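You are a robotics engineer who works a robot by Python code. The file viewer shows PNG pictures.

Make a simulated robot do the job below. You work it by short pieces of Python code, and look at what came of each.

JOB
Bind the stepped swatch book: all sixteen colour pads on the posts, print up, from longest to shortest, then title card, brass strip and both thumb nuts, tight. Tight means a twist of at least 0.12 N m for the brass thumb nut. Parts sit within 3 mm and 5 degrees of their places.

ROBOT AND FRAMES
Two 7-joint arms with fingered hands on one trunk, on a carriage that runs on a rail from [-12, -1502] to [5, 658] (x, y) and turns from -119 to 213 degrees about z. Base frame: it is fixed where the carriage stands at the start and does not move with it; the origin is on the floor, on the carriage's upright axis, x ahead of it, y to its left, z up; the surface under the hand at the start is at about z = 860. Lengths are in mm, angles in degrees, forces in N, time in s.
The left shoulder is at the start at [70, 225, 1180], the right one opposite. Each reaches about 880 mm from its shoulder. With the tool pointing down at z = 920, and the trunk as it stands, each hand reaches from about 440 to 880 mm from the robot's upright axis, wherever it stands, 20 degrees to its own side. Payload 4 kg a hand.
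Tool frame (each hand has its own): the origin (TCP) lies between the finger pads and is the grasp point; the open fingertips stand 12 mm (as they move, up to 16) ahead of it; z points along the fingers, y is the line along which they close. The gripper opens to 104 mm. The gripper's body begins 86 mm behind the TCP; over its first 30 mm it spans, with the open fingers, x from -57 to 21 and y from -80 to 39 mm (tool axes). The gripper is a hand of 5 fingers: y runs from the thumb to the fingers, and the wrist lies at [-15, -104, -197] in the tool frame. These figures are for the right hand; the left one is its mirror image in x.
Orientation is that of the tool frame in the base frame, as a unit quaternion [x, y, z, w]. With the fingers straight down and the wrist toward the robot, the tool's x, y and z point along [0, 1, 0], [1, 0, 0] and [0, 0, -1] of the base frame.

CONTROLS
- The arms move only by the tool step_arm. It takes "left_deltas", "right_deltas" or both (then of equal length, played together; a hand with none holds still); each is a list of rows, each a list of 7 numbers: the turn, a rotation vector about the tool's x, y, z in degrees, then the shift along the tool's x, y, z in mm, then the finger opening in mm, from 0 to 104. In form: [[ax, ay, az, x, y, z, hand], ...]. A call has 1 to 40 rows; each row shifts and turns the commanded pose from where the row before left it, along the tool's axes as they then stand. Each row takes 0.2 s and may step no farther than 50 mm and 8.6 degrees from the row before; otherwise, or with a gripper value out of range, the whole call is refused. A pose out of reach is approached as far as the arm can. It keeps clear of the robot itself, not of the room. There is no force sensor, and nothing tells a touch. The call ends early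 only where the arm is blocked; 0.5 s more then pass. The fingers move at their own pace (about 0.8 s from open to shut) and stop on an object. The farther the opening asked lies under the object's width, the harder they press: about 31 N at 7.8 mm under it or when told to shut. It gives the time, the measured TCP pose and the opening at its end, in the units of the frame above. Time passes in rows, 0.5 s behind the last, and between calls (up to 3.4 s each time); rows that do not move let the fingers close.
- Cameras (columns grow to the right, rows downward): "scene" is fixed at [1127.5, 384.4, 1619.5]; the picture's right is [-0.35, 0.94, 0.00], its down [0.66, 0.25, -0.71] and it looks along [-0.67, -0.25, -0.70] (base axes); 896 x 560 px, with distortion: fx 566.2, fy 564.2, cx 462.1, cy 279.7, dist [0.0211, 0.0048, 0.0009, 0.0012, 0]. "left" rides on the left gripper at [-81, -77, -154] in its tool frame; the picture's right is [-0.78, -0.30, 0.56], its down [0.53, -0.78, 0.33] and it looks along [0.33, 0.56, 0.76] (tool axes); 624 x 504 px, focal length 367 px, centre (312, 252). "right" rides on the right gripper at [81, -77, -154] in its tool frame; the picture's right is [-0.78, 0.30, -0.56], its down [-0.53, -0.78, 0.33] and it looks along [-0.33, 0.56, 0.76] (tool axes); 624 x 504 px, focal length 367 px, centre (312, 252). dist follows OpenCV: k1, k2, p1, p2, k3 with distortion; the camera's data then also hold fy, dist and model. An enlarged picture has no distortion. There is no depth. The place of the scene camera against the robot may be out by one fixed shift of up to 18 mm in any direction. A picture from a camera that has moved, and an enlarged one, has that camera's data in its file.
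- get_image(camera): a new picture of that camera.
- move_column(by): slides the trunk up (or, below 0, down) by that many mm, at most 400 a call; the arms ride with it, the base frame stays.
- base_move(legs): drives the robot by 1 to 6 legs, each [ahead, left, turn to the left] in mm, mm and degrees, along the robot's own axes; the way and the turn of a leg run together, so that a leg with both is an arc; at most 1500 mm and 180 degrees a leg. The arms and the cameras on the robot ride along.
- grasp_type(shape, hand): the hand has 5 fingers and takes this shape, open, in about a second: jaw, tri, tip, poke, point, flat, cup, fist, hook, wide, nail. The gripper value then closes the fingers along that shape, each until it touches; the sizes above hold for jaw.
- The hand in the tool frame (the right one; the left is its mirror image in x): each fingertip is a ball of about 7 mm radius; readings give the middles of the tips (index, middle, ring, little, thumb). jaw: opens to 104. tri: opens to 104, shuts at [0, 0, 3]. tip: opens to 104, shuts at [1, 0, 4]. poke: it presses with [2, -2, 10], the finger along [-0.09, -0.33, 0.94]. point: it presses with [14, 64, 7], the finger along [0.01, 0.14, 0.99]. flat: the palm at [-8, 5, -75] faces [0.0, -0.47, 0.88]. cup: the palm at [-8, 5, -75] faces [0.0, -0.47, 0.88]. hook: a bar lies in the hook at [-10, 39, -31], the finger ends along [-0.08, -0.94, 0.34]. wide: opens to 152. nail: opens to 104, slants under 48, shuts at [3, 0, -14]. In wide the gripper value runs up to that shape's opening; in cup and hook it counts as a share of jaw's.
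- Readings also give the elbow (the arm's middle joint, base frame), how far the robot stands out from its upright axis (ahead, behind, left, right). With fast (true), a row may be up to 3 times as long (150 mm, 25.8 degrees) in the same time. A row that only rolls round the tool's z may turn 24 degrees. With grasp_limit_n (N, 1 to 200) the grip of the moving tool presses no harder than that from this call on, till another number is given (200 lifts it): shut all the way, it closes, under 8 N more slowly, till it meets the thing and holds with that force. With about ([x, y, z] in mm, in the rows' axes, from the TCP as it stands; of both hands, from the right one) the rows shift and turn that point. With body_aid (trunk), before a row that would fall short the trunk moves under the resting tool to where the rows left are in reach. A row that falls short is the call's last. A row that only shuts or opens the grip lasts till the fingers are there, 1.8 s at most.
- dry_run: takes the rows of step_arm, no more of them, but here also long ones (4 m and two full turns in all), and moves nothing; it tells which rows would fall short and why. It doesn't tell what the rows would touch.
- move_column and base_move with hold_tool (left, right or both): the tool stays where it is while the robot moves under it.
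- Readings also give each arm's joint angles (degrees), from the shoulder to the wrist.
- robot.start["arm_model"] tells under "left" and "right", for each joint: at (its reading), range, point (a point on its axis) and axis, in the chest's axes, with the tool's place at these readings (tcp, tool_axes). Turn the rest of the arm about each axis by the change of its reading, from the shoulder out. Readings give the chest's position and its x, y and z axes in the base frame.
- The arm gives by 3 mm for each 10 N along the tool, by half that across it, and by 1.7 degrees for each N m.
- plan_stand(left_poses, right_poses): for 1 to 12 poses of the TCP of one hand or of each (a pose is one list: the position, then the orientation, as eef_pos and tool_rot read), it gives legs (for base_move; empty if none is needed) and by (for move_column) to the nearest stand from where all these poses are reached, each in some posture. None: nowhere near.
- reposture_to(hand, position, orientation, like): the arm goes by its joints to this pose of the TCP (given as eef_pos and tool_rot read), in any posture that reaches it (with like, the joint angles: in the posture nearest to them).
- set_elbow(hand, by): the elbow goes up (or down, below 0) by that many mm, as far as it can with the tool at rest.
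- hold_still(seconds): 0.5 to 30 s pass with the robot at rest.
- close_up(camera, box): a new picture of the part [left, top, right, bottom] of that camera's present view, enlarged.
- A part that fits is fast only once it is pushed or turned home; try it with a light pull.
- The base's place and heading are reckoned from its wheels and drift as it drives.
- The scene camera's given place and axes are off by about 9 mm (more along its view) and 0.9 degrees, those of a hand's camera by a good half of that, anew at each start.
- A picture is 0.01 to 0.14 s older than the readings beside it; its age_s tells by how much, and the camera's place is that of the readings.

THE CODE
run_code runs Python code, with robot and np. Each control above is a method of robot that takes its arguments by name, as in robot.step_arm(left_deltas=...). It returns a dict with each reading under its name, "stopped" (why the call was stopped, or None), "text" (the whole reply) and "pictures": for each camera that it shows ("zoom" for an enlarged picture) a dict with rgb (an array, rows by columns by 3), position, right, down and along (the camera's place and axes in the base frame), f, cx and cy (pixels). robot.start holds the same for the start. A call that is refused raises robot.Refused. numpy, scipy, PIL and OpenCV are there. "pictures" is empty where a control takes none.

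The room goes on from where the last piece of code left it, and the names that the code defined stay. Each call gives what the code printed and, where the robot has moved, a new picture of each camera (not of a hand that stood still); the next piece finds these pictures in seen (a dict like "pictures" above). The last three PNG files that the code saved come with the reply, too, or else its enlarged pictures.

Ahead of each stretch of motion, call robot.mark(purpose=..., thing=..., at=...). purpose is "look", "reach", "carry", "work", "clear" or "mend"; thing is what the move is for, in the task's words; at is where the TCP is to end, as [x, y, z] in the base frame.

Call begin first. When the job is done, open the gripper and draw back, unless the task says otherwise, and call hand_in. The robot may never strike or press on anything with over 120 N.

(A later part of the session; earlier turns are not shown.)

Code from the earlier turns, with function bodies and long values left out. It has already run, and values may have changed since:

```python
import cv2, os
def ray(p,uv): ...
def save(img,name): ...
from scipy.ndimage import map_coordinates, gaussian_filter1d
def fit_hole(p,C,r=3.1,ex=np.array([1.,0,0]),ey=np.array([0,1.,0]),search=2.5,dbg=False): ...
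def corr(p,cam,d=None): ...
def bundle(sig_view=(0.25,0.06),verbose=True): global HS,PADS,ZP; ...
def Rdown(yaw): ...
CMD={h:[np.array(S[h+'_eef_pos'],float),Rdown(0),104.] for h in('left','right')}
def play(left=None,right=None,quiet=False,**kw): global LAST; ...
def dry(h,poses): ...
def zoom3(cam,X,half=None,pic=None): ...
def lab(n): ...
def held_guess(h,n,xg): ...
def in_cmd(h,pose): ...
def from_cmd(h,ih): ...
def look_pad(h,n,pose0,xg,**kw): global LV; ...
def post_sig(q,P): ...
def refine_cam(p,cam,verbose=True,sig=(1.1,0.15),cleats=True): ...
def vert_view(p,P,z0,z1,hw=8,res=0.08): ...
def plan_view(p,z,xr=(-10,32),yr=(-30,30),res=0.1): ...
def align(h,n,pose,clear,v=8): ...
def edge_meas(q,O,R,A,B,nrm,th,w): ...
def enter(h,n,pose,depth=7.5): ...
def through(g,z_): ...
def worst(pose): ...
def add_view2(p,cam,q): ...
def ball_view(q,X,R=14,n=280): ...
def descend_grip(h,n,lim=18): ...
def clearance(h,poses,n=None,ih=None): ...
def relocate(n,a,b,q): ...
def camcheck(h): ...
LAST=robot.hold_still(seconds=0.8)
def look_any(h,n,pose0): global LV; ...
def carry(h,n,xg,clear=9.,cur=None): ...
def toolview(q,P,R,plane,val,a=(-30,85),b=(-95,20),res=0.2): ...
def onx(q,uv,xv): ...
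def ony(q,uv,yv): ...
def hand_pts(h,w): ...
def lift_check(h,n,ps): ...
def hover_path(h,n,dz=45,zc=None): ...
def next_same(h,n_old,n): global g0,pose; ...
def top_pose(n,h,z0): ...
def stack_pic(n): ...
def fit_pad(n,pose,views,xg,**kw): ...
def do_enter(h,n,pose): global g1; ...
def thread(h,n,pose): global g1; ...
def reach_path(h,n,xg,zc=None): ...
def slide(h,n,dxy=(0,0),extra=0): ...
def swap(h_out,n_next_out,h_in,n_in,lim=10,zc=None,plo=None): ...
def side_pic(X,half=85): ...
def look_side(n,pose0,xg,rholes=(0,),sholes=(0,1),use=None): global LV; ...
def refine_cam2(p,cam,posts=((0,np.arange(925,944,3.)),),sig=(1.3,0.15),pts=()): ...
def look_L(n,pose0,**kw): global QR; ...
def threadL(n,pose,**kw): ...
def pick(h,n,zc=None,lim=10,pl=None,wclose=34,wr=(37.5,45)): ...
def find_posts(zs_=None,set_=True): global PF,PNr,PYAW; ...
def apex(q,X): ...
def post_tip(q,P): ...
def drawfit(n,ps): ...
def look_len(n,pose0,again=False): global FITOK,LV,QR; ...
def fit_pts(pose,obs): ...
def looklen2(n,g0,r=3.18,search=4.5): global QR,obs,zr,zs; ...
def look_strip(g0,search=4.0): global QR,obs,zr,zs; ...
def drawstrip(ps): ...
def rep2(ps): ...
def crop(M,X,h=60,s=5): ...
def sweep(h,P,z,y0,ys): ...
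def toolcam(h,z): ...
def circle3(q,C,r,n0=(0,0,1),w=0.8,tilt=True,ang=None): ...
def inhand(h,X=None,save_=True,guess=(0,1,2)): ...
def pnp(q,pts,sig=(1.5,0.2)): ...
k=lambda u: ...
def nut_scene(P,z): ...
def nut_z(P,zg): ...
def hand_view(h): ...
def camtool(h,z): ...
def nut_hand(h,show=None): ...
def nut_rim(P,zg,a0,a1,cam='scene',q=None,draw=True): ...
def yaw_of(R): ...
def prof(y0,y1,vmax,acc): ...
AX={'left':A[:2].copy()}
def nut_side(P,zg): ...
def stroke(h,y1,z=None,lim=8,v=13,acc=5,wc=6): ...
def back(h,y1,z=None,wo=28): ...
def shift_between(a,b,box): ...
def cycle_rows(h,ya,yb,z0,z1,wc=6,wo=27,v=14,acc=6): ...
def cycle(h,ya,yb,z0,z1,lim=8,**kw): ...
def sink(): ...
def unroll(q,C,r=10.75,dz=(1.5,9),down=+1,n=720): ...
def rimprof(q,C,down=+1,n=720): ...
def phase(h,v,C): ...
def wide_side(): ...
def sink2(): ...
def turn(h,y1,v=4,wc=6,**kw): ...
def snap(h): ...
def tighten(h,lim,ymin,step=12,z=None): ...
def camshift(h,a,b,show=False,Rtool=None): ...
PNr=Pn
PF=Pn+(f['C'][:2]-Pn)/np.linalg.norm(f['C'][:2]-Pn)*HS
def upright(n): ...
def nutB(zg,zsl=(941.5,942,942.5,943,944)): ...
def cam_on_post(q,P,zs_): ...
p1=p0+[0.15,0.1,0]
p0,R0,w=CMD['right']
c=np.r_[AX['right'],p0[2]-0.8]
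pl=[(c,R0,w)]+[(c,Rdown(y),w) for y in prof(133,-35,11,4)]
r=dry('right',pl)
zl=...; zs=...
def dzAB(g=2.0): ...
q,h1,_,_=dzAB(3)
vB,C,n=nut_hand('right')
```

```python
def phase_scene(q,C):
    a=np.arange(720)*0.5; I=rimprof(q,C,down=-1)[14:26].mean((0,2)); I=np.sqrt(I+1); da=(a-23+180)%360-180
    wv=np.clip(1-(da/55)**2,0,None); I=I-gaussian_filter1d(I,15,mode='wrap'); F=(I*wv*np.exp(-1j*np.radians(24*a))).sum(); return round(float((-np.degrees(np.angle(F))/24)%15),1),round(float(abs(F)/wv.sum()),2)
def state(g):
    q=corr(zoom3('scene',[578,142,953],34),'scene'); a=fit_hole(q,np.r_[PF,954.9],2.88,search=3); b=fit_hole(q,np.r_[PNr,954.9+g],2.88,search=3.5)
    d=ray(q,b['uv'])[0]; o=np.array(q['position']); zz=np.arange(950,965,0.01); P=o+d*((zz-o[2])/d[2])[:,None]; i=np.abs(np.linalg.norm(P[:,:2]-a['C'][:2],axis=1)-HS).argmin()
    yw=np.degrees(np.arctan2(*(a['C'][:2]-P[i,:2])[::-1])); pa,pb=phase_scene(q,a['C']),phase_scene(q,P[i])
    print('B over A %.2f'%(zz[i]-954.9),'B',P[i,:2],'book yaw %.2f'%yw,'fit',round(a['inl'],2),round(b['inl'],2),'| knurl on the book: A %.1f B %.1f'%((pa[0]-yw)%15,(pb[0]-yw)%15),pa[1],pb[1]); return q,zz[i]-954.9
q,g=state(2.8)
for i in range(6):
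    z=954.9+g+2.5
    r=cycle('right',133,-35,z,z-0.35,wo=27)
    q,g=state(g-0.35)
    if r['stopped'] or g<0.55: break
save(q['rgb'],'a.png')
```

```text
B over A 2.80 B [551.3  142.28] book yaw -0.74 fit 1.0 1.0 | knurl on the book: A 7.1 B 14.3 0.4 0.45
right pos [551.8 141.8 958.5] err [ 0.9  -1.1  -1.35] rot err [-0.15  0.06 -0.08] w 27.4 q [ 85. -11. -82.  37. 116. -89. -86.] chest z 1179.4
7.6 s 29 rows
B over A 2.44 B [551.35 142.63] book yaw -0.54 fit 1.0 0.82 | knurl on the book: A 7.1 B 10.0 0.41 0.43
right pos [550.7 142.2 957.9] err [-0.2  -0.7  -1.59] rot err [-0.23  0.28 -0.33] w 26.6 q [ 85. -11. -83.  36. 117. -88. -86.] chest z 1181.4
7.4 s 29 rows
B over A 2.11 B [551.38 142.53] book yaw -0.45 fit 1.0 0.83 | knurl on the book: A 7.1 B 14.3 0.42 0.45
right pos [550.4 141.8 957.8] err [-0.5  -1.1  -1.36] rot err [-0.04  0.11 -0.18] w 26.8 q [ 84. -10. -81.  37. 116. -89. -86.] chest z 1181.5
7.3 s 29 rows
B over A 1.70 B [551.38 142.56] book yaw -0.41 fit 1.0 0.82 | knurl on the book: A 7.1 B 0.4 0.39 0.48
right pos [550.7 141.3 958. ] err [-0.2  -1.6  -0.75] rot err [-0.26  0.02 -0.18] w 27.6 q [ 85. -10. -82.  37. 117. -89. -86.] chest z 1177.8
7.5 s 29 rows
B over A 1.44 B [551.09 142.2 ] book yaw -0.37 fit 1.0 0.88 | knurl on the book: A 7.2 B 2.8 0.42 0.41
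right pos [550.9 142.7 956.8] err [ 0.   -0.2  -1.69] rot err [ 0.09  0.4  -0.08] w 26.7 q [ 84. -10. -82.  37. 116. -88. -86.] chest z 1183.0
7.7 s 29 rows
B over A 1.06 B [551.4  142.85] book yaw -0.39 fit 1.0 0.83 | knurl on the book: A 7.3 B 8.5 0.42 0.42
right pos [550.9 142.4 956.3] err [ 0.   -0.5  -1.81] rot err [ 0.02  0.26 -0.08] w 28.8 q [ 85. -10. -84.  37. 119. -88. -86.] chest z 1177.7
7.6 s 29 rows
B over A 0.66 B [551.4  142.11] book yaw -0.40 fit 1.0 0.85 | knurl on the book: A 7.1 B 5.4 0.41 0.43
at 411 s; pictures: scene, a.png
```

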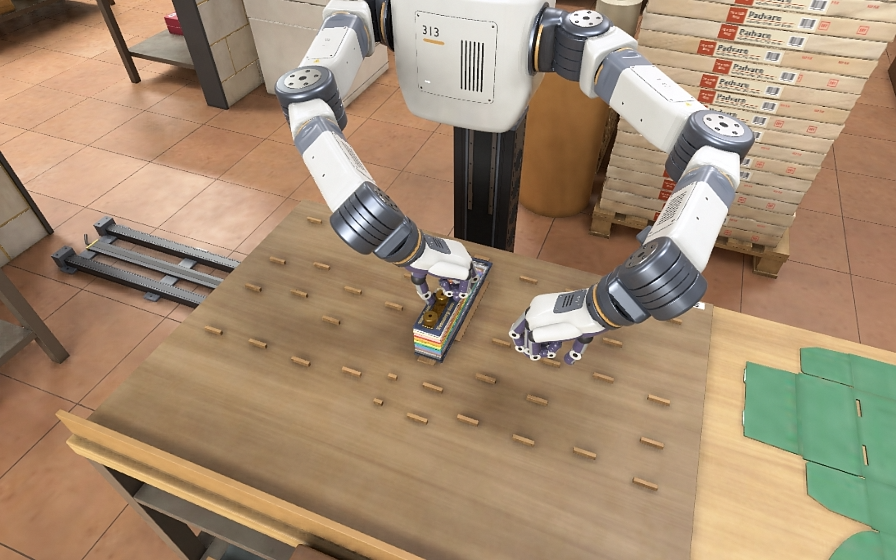

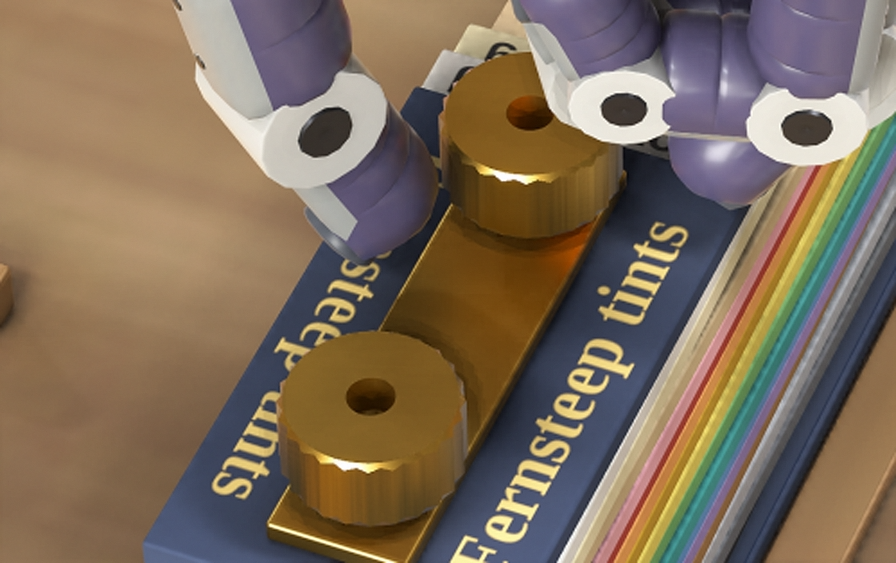

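```python
z=954.9+g+2.5
r=cycle('right',133,-35,z,z-0.3,wo=27)
q,g=state(g-0.35); save(q['rgb'],'a.png'); vB,C,n=nut_hand('right'); phase('right',vB,C)
```

```text
right pos [550.9 142.7 956. ] err [ 0.   -0.2  -1.76] rot err [-0.02  0.36 -0.44] w 28.5 q [ 85. -10. -82.  37. 117. -88. -86.] chest z 1179.7
7.6 s 29 rows
B over A 0.35 B [550.49 142.47] book yaw -0.22 fit 1.0 0.85 | knurl on the book: A 7.2 B 10.1 0.4 0.45
in hand [ 1.12  0.03 -0.  ] tilt [-0.14  0.2 ] 0.011 | on z=1: [0.58 0.55]
knurl phase: in hand 2.8, in the world 9.7 (strength 5.4)
at 418 s; pictures: scene, a.png
```

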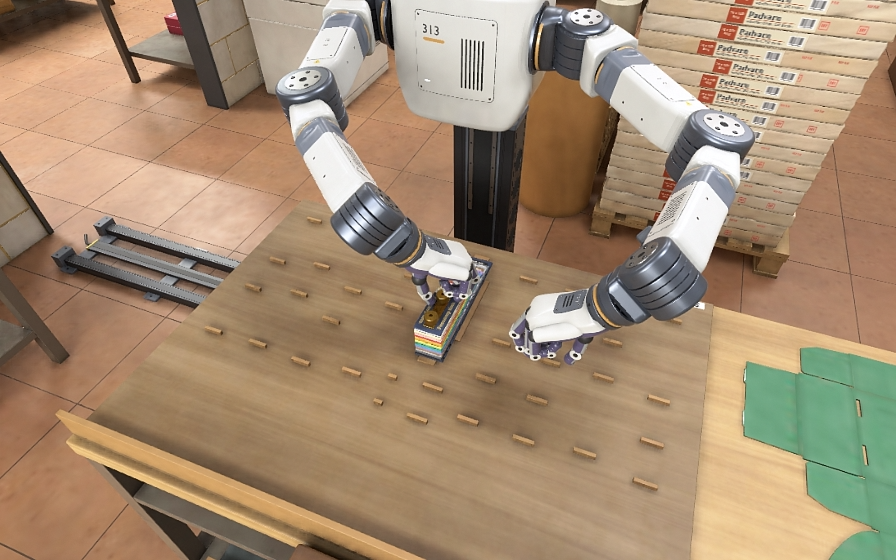

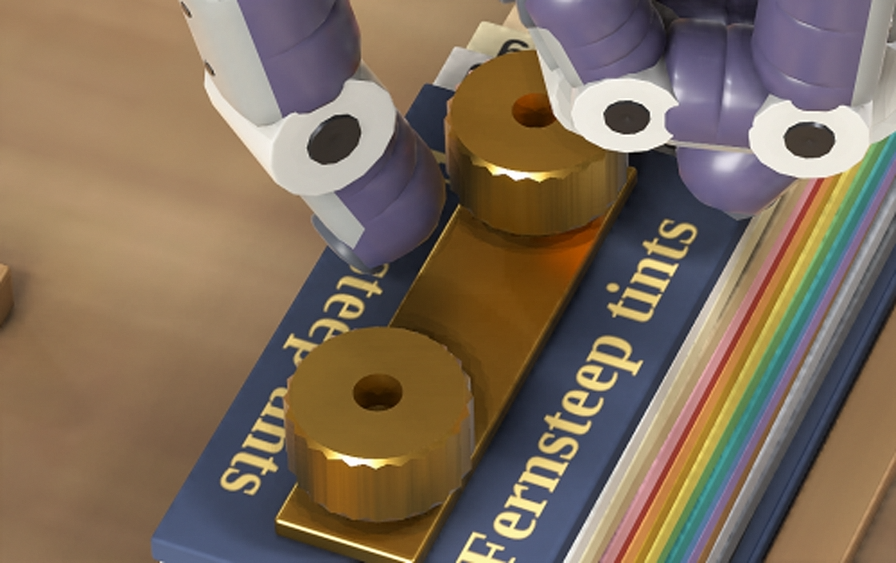

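```python
stroke('right',-28,z=957.6,v=14,acc=6)
q,g=state(0); v1,C,n=nut_hand('right'); phase('right',v1,C)
turn('right',-35)
q,g=state(0); v2,C,n=nut_hand('right'); phase('right',v2,C)
save(q['rgb'],'a.png'); save(np.hstack([v1['rgb'],v2['rgb']]),'b.png')
```

```text
right pos [551.1 142.2 956.4] err [ 0.2 -0.7 -1.2] rot err [-0.45 -0.14 -0.15] w 15.1 q [  90.  -12.  -95.   72.   57. -100.  111.] chest z 1179.5
4.6 s 17 rows [[7.9, 12.6, 2.2], [-8.2, 12.2, 3.4], [-1.1, -16.2, 2.6]]
B over A 0.03 B [551.37 143.  ] book yaw -0.30 fit 1.0 1.0 | knurl on the book: A 7.2 B 10.1 0.41 0.45
in hand [0.77 0.69 0.36] tilt [ 0.33 -0.15] 0.021 | on z=1: [0.43 1.03]
knurl phase: in hand 8.1, in the world 8.8 (strength 1.5)
right pos [551.  142.4 956.2] err [ 0.1 -0.5 -1.4] rot err [-0.1  -0.05 -0.08] w 15.1 q [  89.  -14.  -94.   69.   58. -103.  115.] chest z 1179.5
[[7.9, 12.6, 2.2], [-7.7, 13.9, 5.0], [-2.0, -15.3, 3.2]]
B over A 0.02 B [551.35 142.91] book yaw -0.31 fit 1.0 1.0 | knurl on the book: A 7.2 B 7.4 0.4 0.31
in hand [ 0.27  1.3  -0.26] tilt [0.25 0.12] 0.023 | on z=1: [-0.4   1.97]
knurl phase: in hand 1.6, in the world 8.3 (strength 2.5)
at 424 s; pictures: scene, right, a.png, b.png
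```

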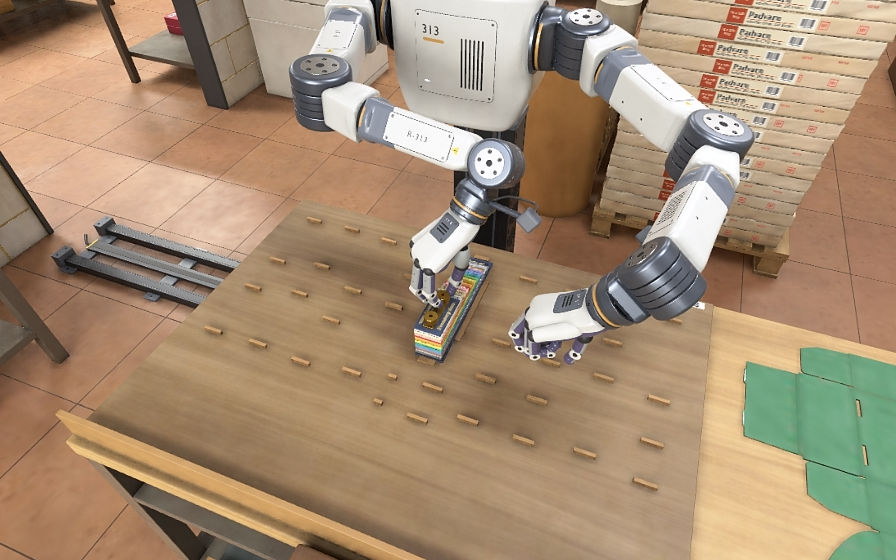

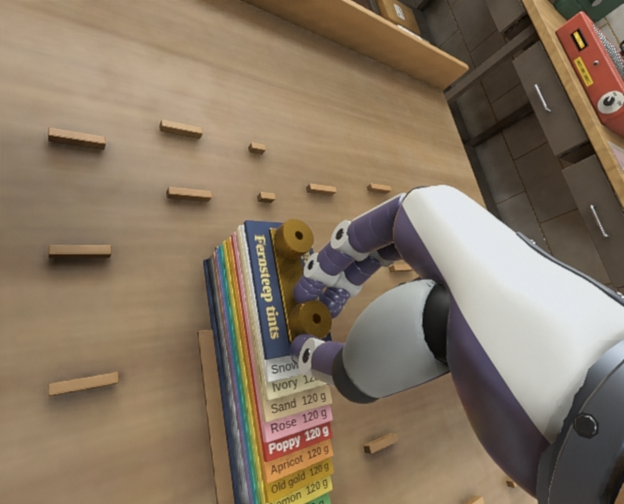

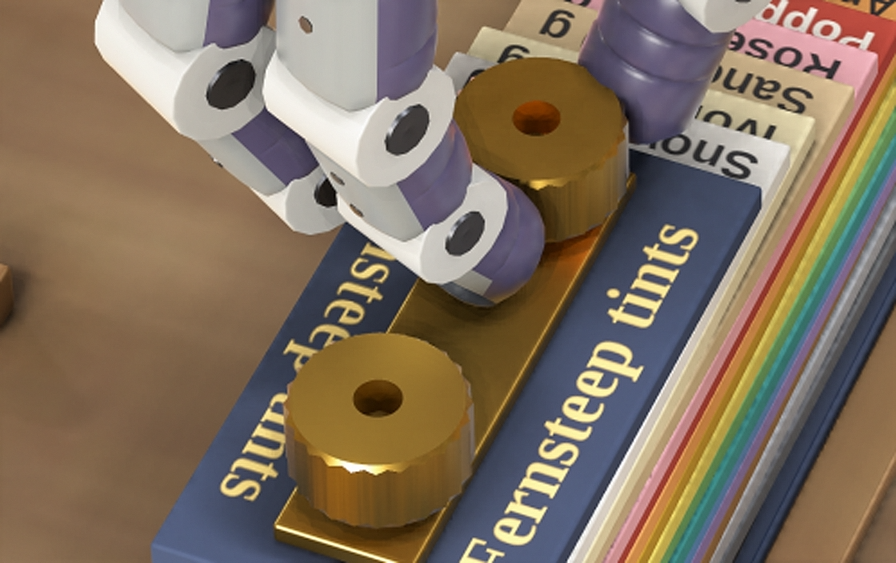

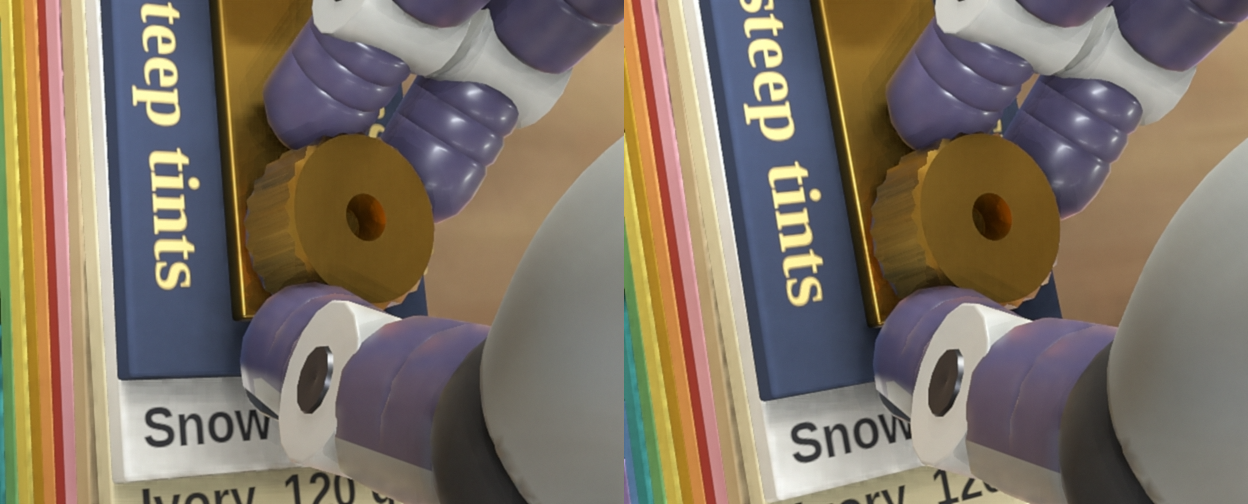

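```python
def phase_at(q,C,az,half=45):
    a=np.arange(720)*0.5; I=rimprof(q,C,down=-1)[14:26].mean((0,2)); I=np.sqrt(I+1); da=(a-az+180)%360-180
    wv=np.clip(1-(da/half)**2,0,None); I=I-gaussian_filter1d(I,15,mode='wrap'); F=(I*wv*np.exp(-1j*np.radians(24*a))).sum(); return round(float((-np.degrees(np.angle(F))/24)%15),1),round(float(abs(F)/wv.sum()),2)
def phaseL(P,az=100):
    q=corr(zoom3('left',[*P,952],26),'left'); f=fit_hole(q,np.r_[P,954.9],2.88,search=4); ph=phase_at(q,f['C'],az); print('side camera knurl',ph,round(f['inl'],2)); return q,ph[0]
a=snap('right'); p0,R0,w=CMD['right']; phaseL(PNr,90)
robot.mark(purpose='work',thing='thumb nut',at=list(map(float,p0)))
play(right=[(p0,R0,27)]); b=snap('right'); camshift('right',a,b)
play(right=[(p0,Rdown(y),27) for y in prof(-35,30,18,8)])
v1,C,n=nut_hand('right'); phase('right',v1,C); q,ph=phaseL(PNr)
p0,R0,w=CMD['right']
play(right=[(p0,R0,0)]*3,grasp_limit_n=22); print(LAST['right_fingertips'])
for y in(16,4):
    turn('right',y,v=6,wc=0); v2,C,n=nut_hand('right'); phase('right',v2,C); q,ph=phaseL(PNr)
save(np.hstack([v2['rgb'],q['rgb']]),'b.png')
```

```text
side camera knurl (7.8, 0.06) 1.0
right pos [551.3 142.2 956.5] err [ 0.4 -0.7 -1.1] rot err [-0.1  -0.05 -0.08] w 26.8 q [  89.  -14.  -94.   68.   58. -103.  115.] chest z 1179.5
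tool axes: moved [ 0.08  0.35 -0.44] turned [-0.02 -0.03  0.11] | about the wrist line 0.08 deg -> 0.05 N m | 152 points, res 0.22
right pos [551.5 140.7 957.7] err [ 0.6 -2.2  0.1] rot err [-0.17 -0.3  -0.26] w 27.8 q [ 88.   6. -92.  89.  56. -67.  61.] chest z 1179.4
in hand [-1.05 -6.08 -2.5 ] tilt [-0.28 -4.1 ] 0.046 | on z=1: [-2.99 -4.36]
knurl phase: in hand 4.3, in the world 10.5 (strength 14.3)
side camera knurl (12.4, 0.03) 0.44
right pos [551.4 141.6 956.2] err [ 0.5 -1.3 -1.4] rot err [-0.06 -0.1  -0.41] w 12.1 q [ 88.   6. -92.  89.  56. -67.  61.] chest z 1179.3
[[8.7, 19.1, 3.0], [-9.0, -1.1, 0.1], [-24.7, -7.7, -63.7], [-36.4, -6.6, -69.6], [-1.3, -9.6, 0.7]]
right pos [551.3 141.6 957.1] err [ 0.4 -1.3 -0.5] rot err [ 0.21 -0.3  -0.47] w 7.4 q [ 88.   2. -92.  88.  52. -76.  75.] chest z 1179.4
[[8.3, 16.1, 3.0], [-9.7, -2.1, -0.4], [0.2, -5.4, 1.6]]
in hand [ 4.87 -4.29  2.08] tilt [ 1.59 -0.93] 0.123 | on z=1: [ 5.42 -4.82]
knurl phase: in hand 0.2, in the world 0.3 (strength 4.5)
side camera knurl (9.8, 0.01) 0.72
right pos [549.6 142.8 957.6] err [-1.3 -0.1  0. ] rot err [ 0.09 -0.24  0.46] w 4.2 q [ 89.  -1. -93.  86.  52. -83.  86.] chest z 1174.0
[[9.7, 16.8, 3.4], [-9.3, -3.8, 0.4], [-0.9, -5.4, 0.7]]
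in hand [ 5.84 -4.91 -0.42] tilt [7.2  4.34] 0.09 | on z=1: [ 5.12 -4.21]
knurl phase: in hand 8.4, in the world 11.1 (strength 5.2)
side camera knurl (6.9, 0.01) 0.68
at 432 s; pictures: scene, right, b.png
```

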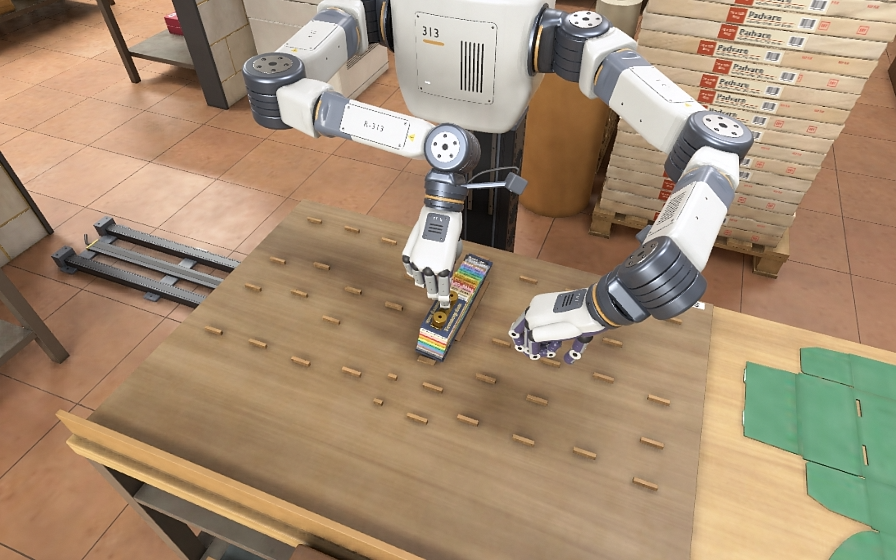

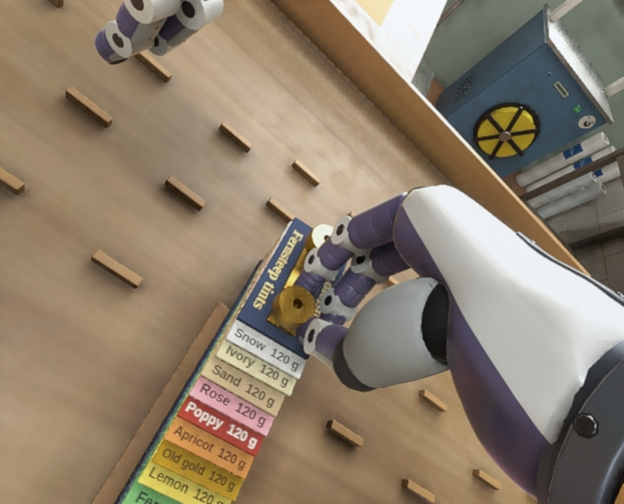

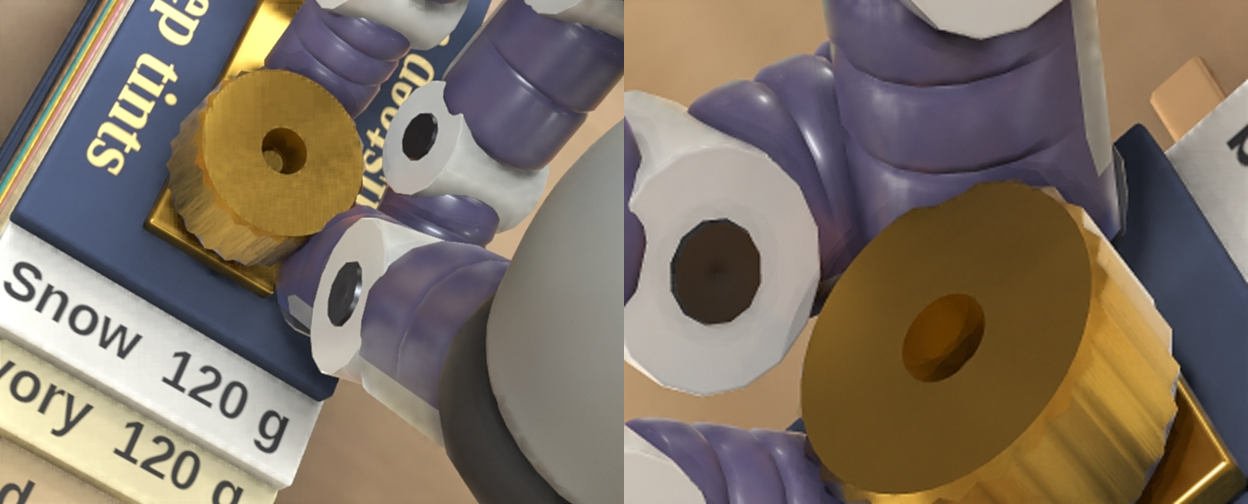

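```python
zs=corr(zoom3('scene',[560,142,905],65),'scene'); save(zs['rgb'],'a.png')
zl=corr(zoom3('left',[520,142,905],150),'left'); save(cv2.resize(zl['rgb'],None,fx=1.5,fy=1.5,interpolation=cv2.INTER_CUBIC),'b.png')
save(v1['rgb'],'c.png')
print(CMD['right'][0],yaw_of(CMD['right'][1]),LAST['right_fingertips'])
```

```text
[550.9 142.9 957.6] 4.0 [[9.7, 16.8, 3.4], [-9.3, -3.8, 0.4], [-24.7, -4.2, -65.6], [-37.0, -6.4, -69.4], [-0.9, -5.4, 0.7]]
at 432 s; pictures: a.png, b.png, c.png
```

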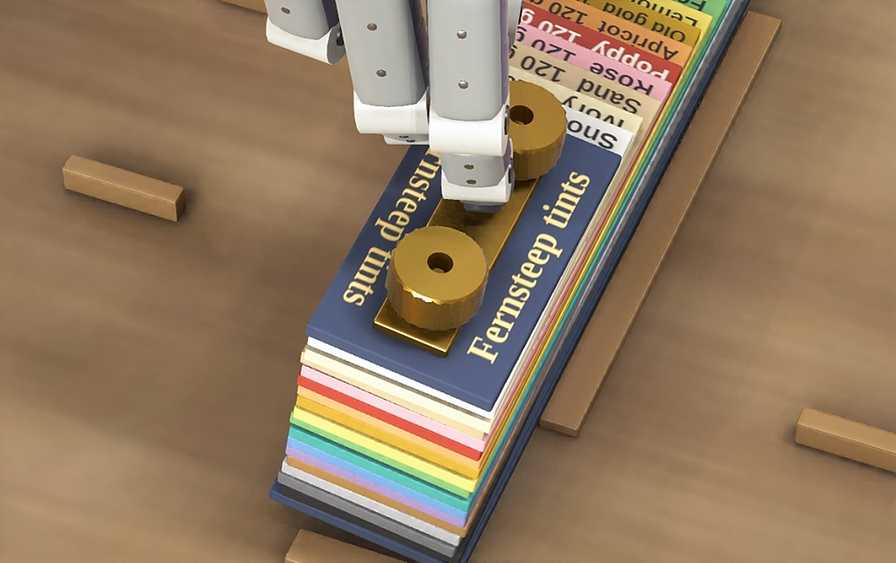

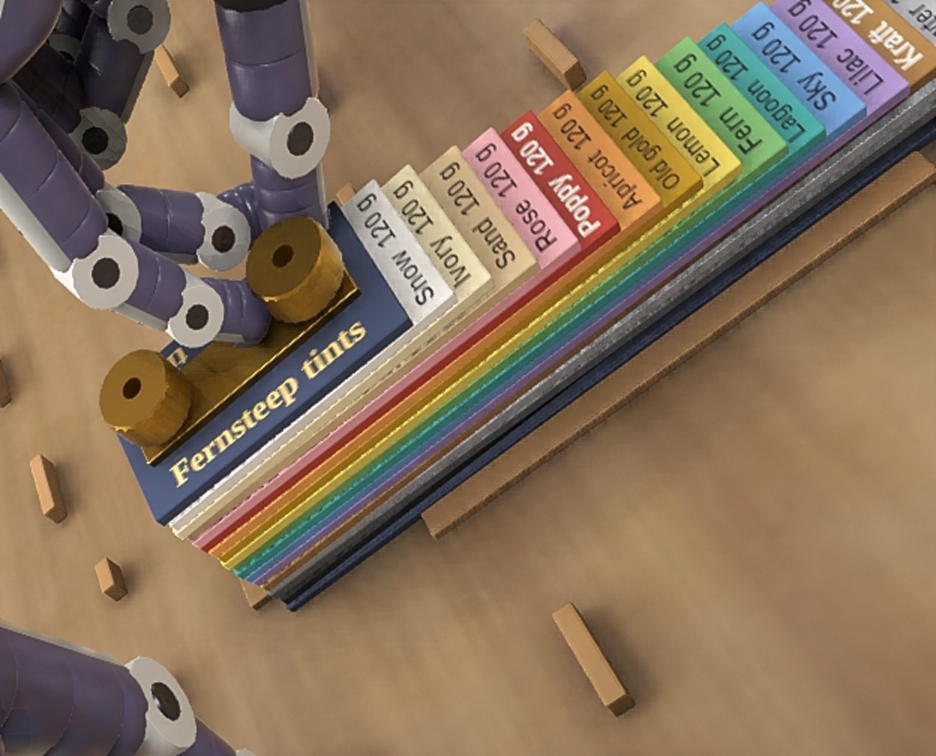

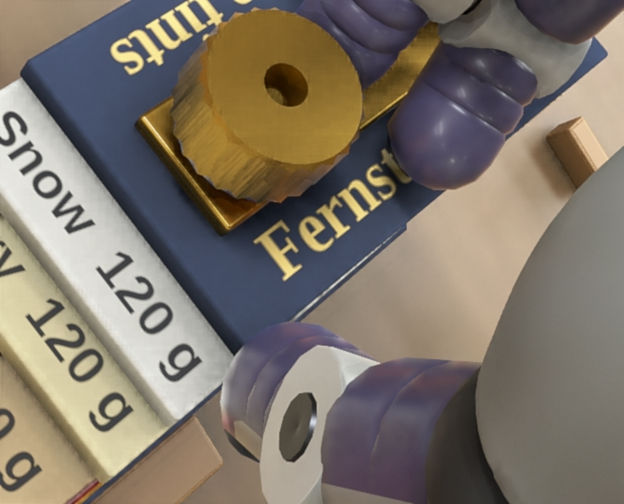

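```python
p0,R0,w=CMD['right']
robot.mark(purpose='mend',thing='swatch book',at=list(map(float,p0)))
pl=[]
for w_ in(3.5,7,10.2,13.4,16.6,19.8): pl+=[(p0,R0,w_)]*2
play(right=pl,grasp_limit_n=8); print(LAST['right_fingertips'])
zs=corr(zoom3('scene',[560,142,905],65),'scene'); save(zs['rgb'],'a.png')
zl=corr(zoom3('left',[520,142,905],150),'left'); save(cv2.resize(zl['rgb'],None,fx=1.5,fy=1.5,interpolation=cv2.INTER_CUBIC),'b.png')
v1,C,n=nut_hand('right'); save(v1['rgb'],'c.png')
```

```text
right pos [552.2 141.5 955.6] err [ 1.3 -1.4 -2. ] rot err [-0.08  0.08 -0.19] w 19.5 q [ 89.  -1. -93.  85.  52. -84.  86.] chest z 1174.1
[[8.1, 16.0, 2.6], [-7.4, 17.5, 4.1], [-25.8, -7.3, -56.0], [-36.4, -8.1, -62.3], [0.8, -17.9, 3.4]]
in hand [ 8.24 -0.12 -2.3 ] tilt [-4.97 -0.25] 0.027 | on z=1: [6.62 1.63]
at 435 s; pictures: scene, right, a.png, b.png, c.png
```

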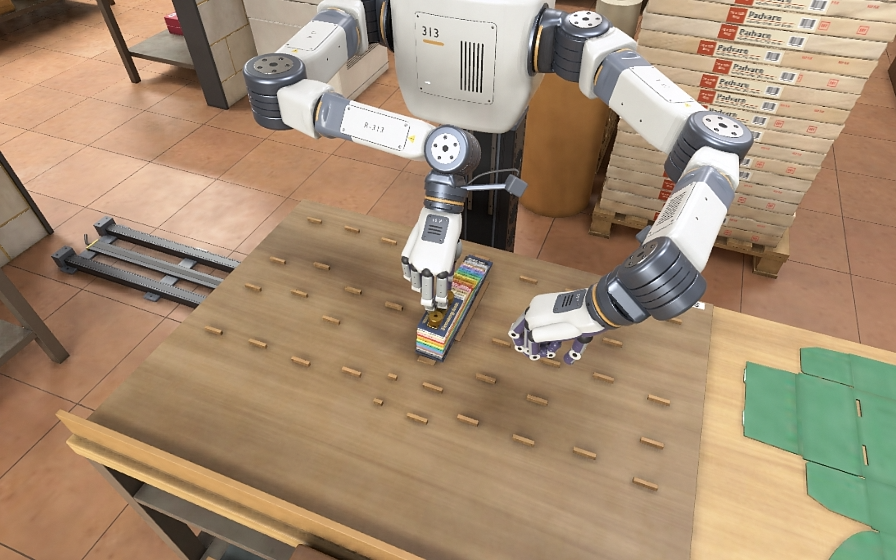

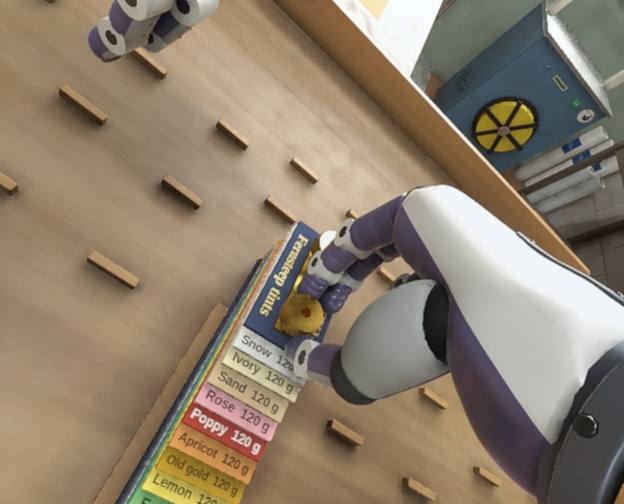

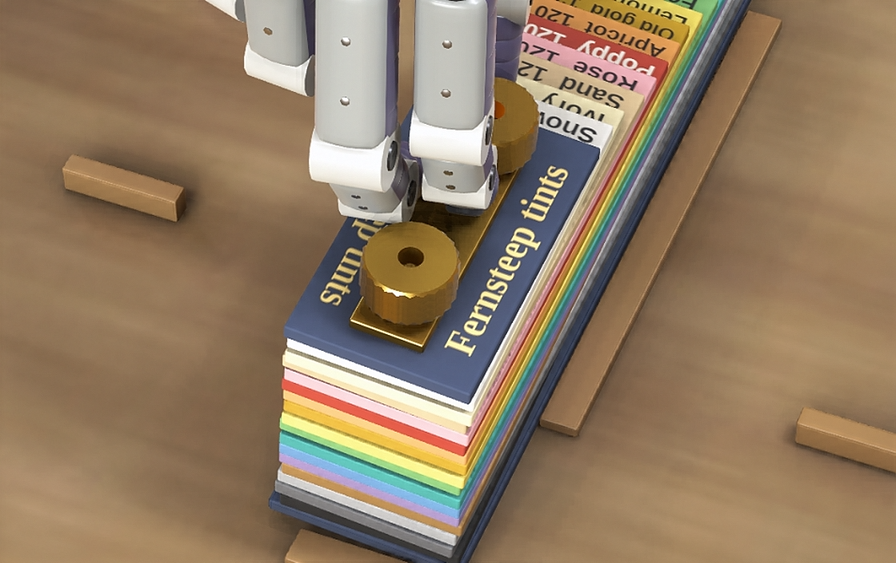

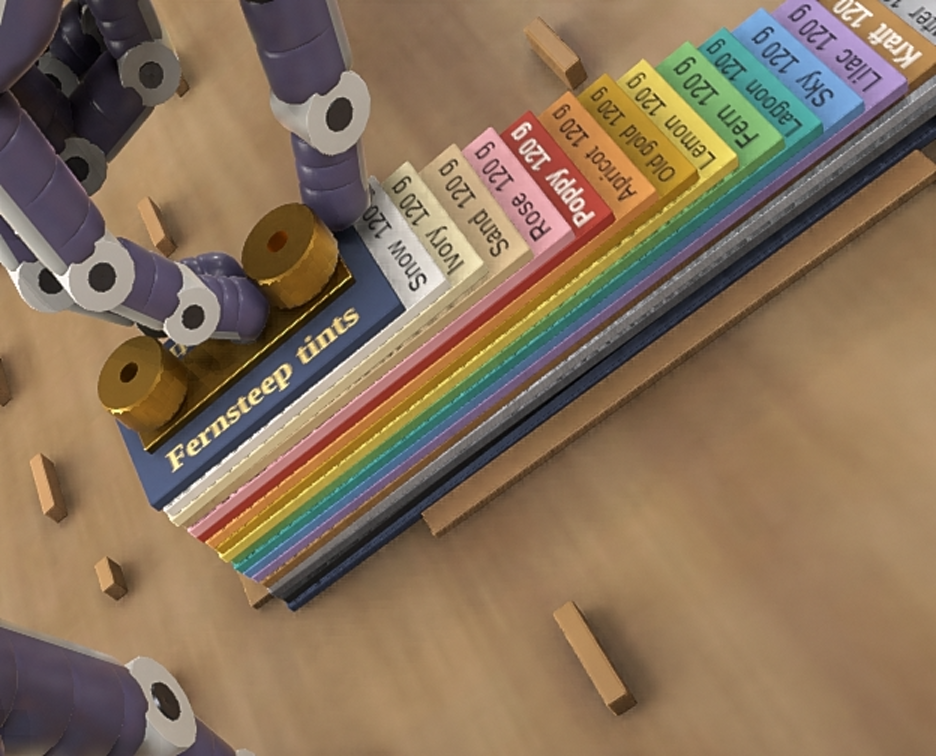

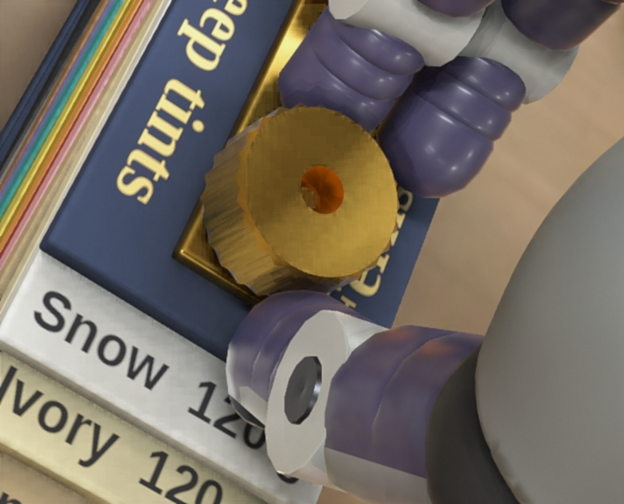

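```python
p0,R0,w=CMD['right']
robot.mark(purpose='mend',thing='swatch book',at=list(map(float,p0+[0,0,4])))
play(right=[(p0+[0,0,1],R0,23),(p0+[0,0,2.5],R0,23),(p0+[0,0,4],R0,26.2),(p0+[0,0,4],R0,26.2)]); print(LAST['right_fingertips'])
zs=corr(zoom3('scene',[560,142,905],65),'scene'); save(zs['rgb'],'a.png')
zl=corr(zoom3('left',[520,142,905],150),'left'); save(cv2.resize(zl['rgb'],None,fx=1.5,fy=1.5,interpolation=cv2.INTER_CUBIC),'b.png')
v1,C,n=nut_hand('right'); save(v1['rgb'],'c.png')
```

```text
right pos [550.9 142.1 959.9] err [ 0.  -0.8 -1.7] rot err [-0.08  0.08 -0.19] w 26.5 q [ 89.  -1. -92.  85.  53. -84.  86.] chest z 1174.1
[[8.6, 19.8, 5.0], [-8.5, 19.7, 3.8], [-25.8, -7.3, -56.0], [-36.4, -8.1, -62.3], [0.0, -20.6, 2.8]]
in hand [ 1.01 -1.41  2.1 ] tilt [ 0.44 -0.75] 0.03 | on z=1: [ 1.59 -1.97]
at 436 s; pictures: scene, right, a.png, b.png, c.png
```

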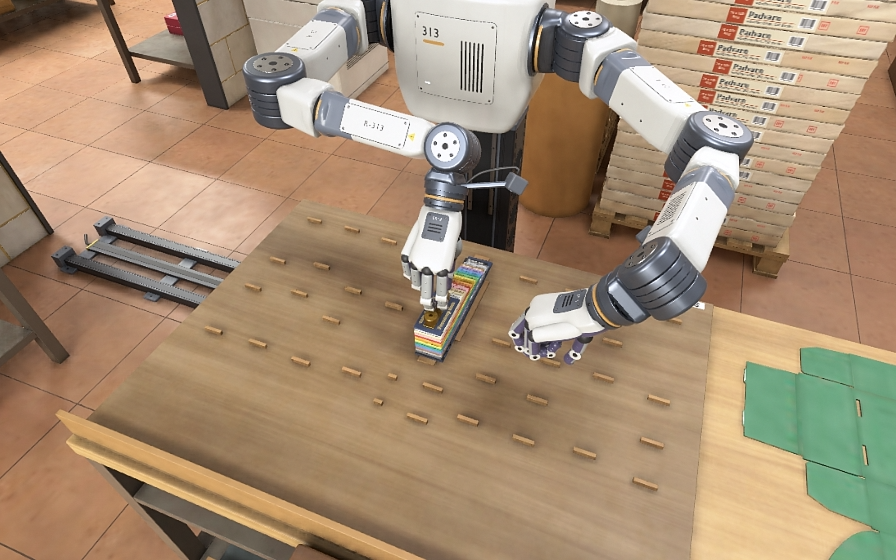

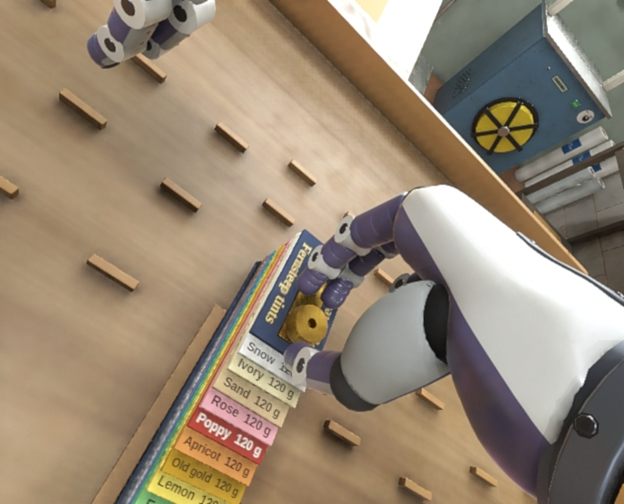

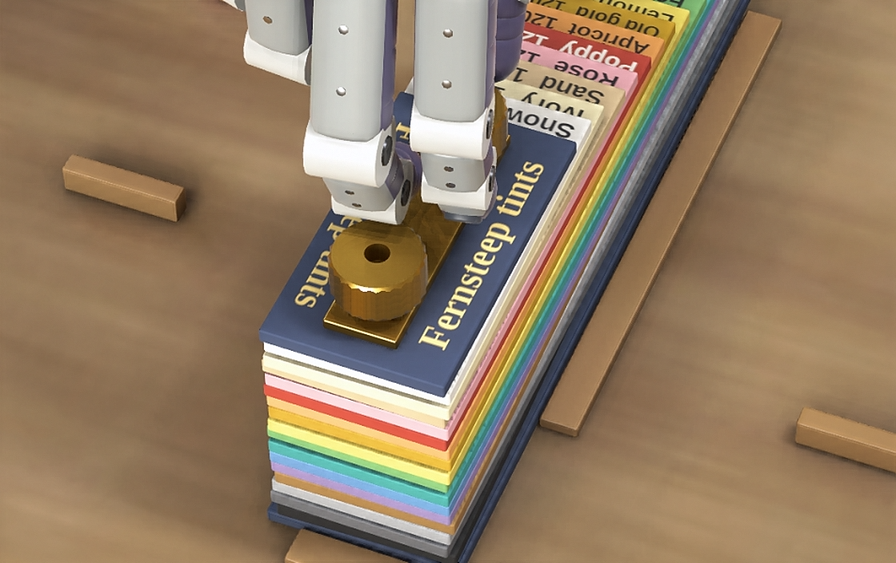

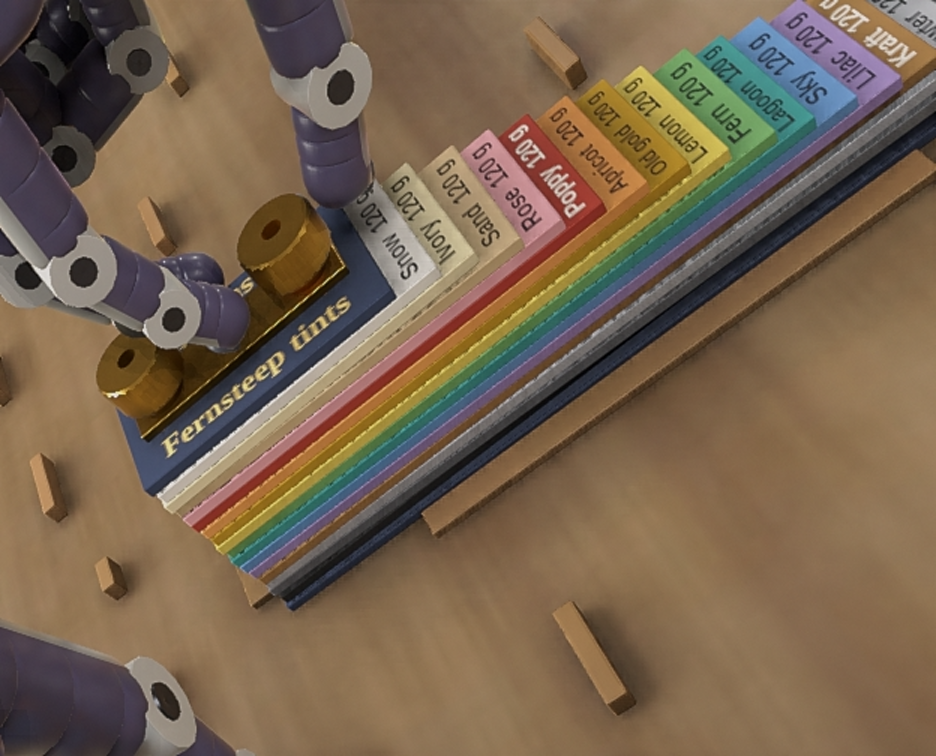

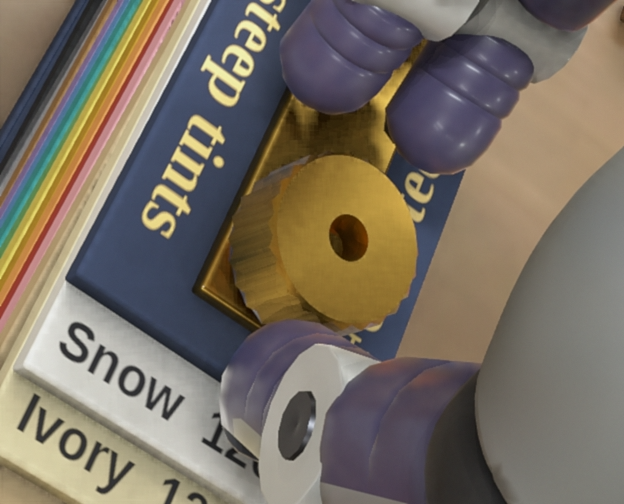

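```python
p0,R0,w=CMD['right']; AX['right']=p0[:2]+[-1.2,0.4]; c=np.r_[AX['right'],958.0]
q,ph=phaseL(PNr); phase('right',v1,C)
robot.mark(purpose='work',thing='thumb nut',at=list(map(float,c)))
play(right=[((p0+c)/2,R0,23),(c,R0,19.8),(c,R0,6),(c,R0,6)],grasp_limit_n=8); print(LAST['right_fingertips'])
v1,C,n=nut_hand('right'); phase('right',v1,C); q,ph=phaseL(PNr)
save(np.hstack([v1['rgb'],q['rgb']]),'b.png')
```

```text
side camera knurl (6.0, 0.09) 1.0
knurl phase: in hand 11.4, in the world 7.4 (strength 1.1)
right pos [550.2 143.  955.3] err [ 0.5 -0.3 -2.7] rot err [-0.08  0.08 -0.19] w 14.2 q [ 89.  -1. -93.  86.  52. -84.  86.] chest z 1174.1
[[9.8, 11.9, 4.2], [-8.6, 12.9, 4.2], [-25.0, -6.7, -61.9], [-35.7, -6.7, -68.4], [0.3, -16.9, 3.0]]
in hand [ 1.48 -1.55 -3.03] tilt [ 1.64 -0.74] 0.031 | on z=1: [-0.69  0.55]
knurl phase: in hand 11.1, in the world 7.7 (strength 1.3)
side camera knurl (6.8, 0.13) 1.0
at 438 s; pictures: scene, right, b.png
```

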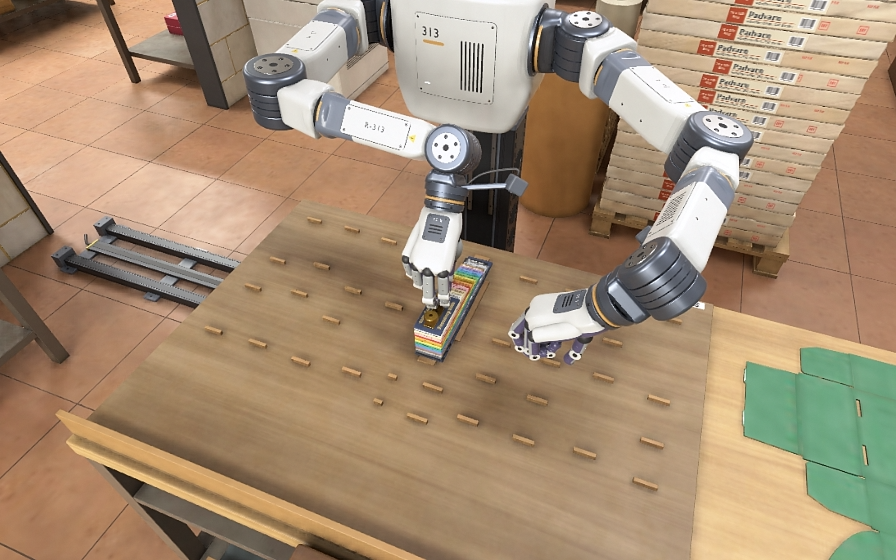

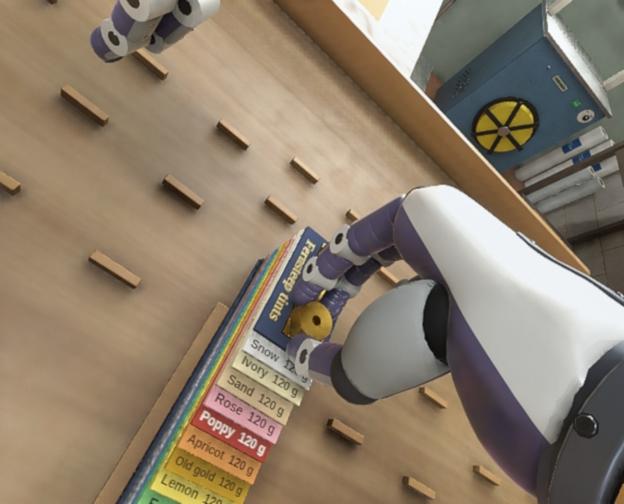

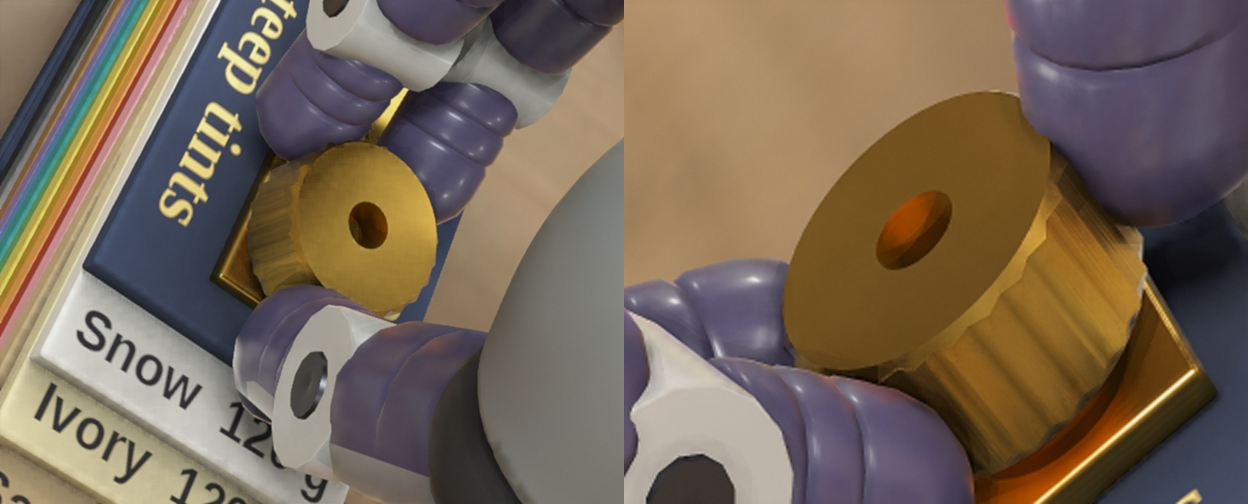

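```python
p0,R0,w=CMD['right']
robot.mark(purpose='work',thing='thumb nut',at=list(map(float,p0)))
play(right=[(p0,R0,0)]*2,grasp_limit_n=22); print(LAST['right_fingertips'])
for y in(-8,-19):
    T=np.array(LAST['right_fingertips'])
    if min(T[0,1],T[1,1])<8.5 or T[4,1]>-10: print('grip off'); break
    turn('right',y,v=6,wc=0); v2,C,n=nut_hand('right'); phase('right',v2,C); q,ph=phaseL(PNr,90)
save(np.hstack([v2['rgb'],q['rgb']]),'b.png')
zs=corr(zoom3('scene',[560,142,905],65),'scene'); save(zs['rgb'],'a.png')
```

```text
right pos [550.  143.5 955.2] err [ 0.3  0.2 -2.8] rot err [-0.08 -0.08 -0.19] w 11.9 q [ 89.  -1. -93.  86.  52. -84.  86.] chest z 1174.1
[[9.2, 11.4, 4.4], [-9.4, 12.3, 3.5], [-25.5, -4.9, -65.0], [-36.7, -5.3, -70.5], [-0.3, -15.9, 1.3]]
right pos [549.7 141.2 956.5] err [ 0.  -2.1 -1.5] rot err [ 0.24 -0.1  -0.35] w 10.4 q [ 88.  -5. -92.  82.  52. -92.  96.] chest z 1174.1
[[11.5, 10.1, 4.3], [-9.4, 12.1, 3.7], [-1.9, -14.5, 1.5]]
in hand [-0.81  1.11 -0.02] tilt [-0.35 -0.14] 0.031 | on z=1: [-1.37  1.65]
knurl phase: in hand 14.2, in the world 7.5 (strength 1.0)
side camera knurl (7.5, 0.18) 1.0
right pos [550.3 143.8 956.4] err [ 0.6  0.5 -1.6] rot err [-0.35 -0.11 -0.06] w 10.9 q [ 88.  -9. -92.  77.  53. -98. 103.] chest z 1175.9
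[[8.4, 9.9, 3.7], [-10.1, 13.0, 4.3], [1.2, -14.2, 1.6]]
in hand [-2.69  1.04  0.36] tilt [ 0.24 -0.55] 0.037 | on z=1: [-3.05  1.38]
knurl phase: in hand 5.0, in the world 5.9 (strength 2.0)
side camera knurl (5.4, 0.15) 1.0
at 440 s; pictures: scene, right, b.png, a.png
```

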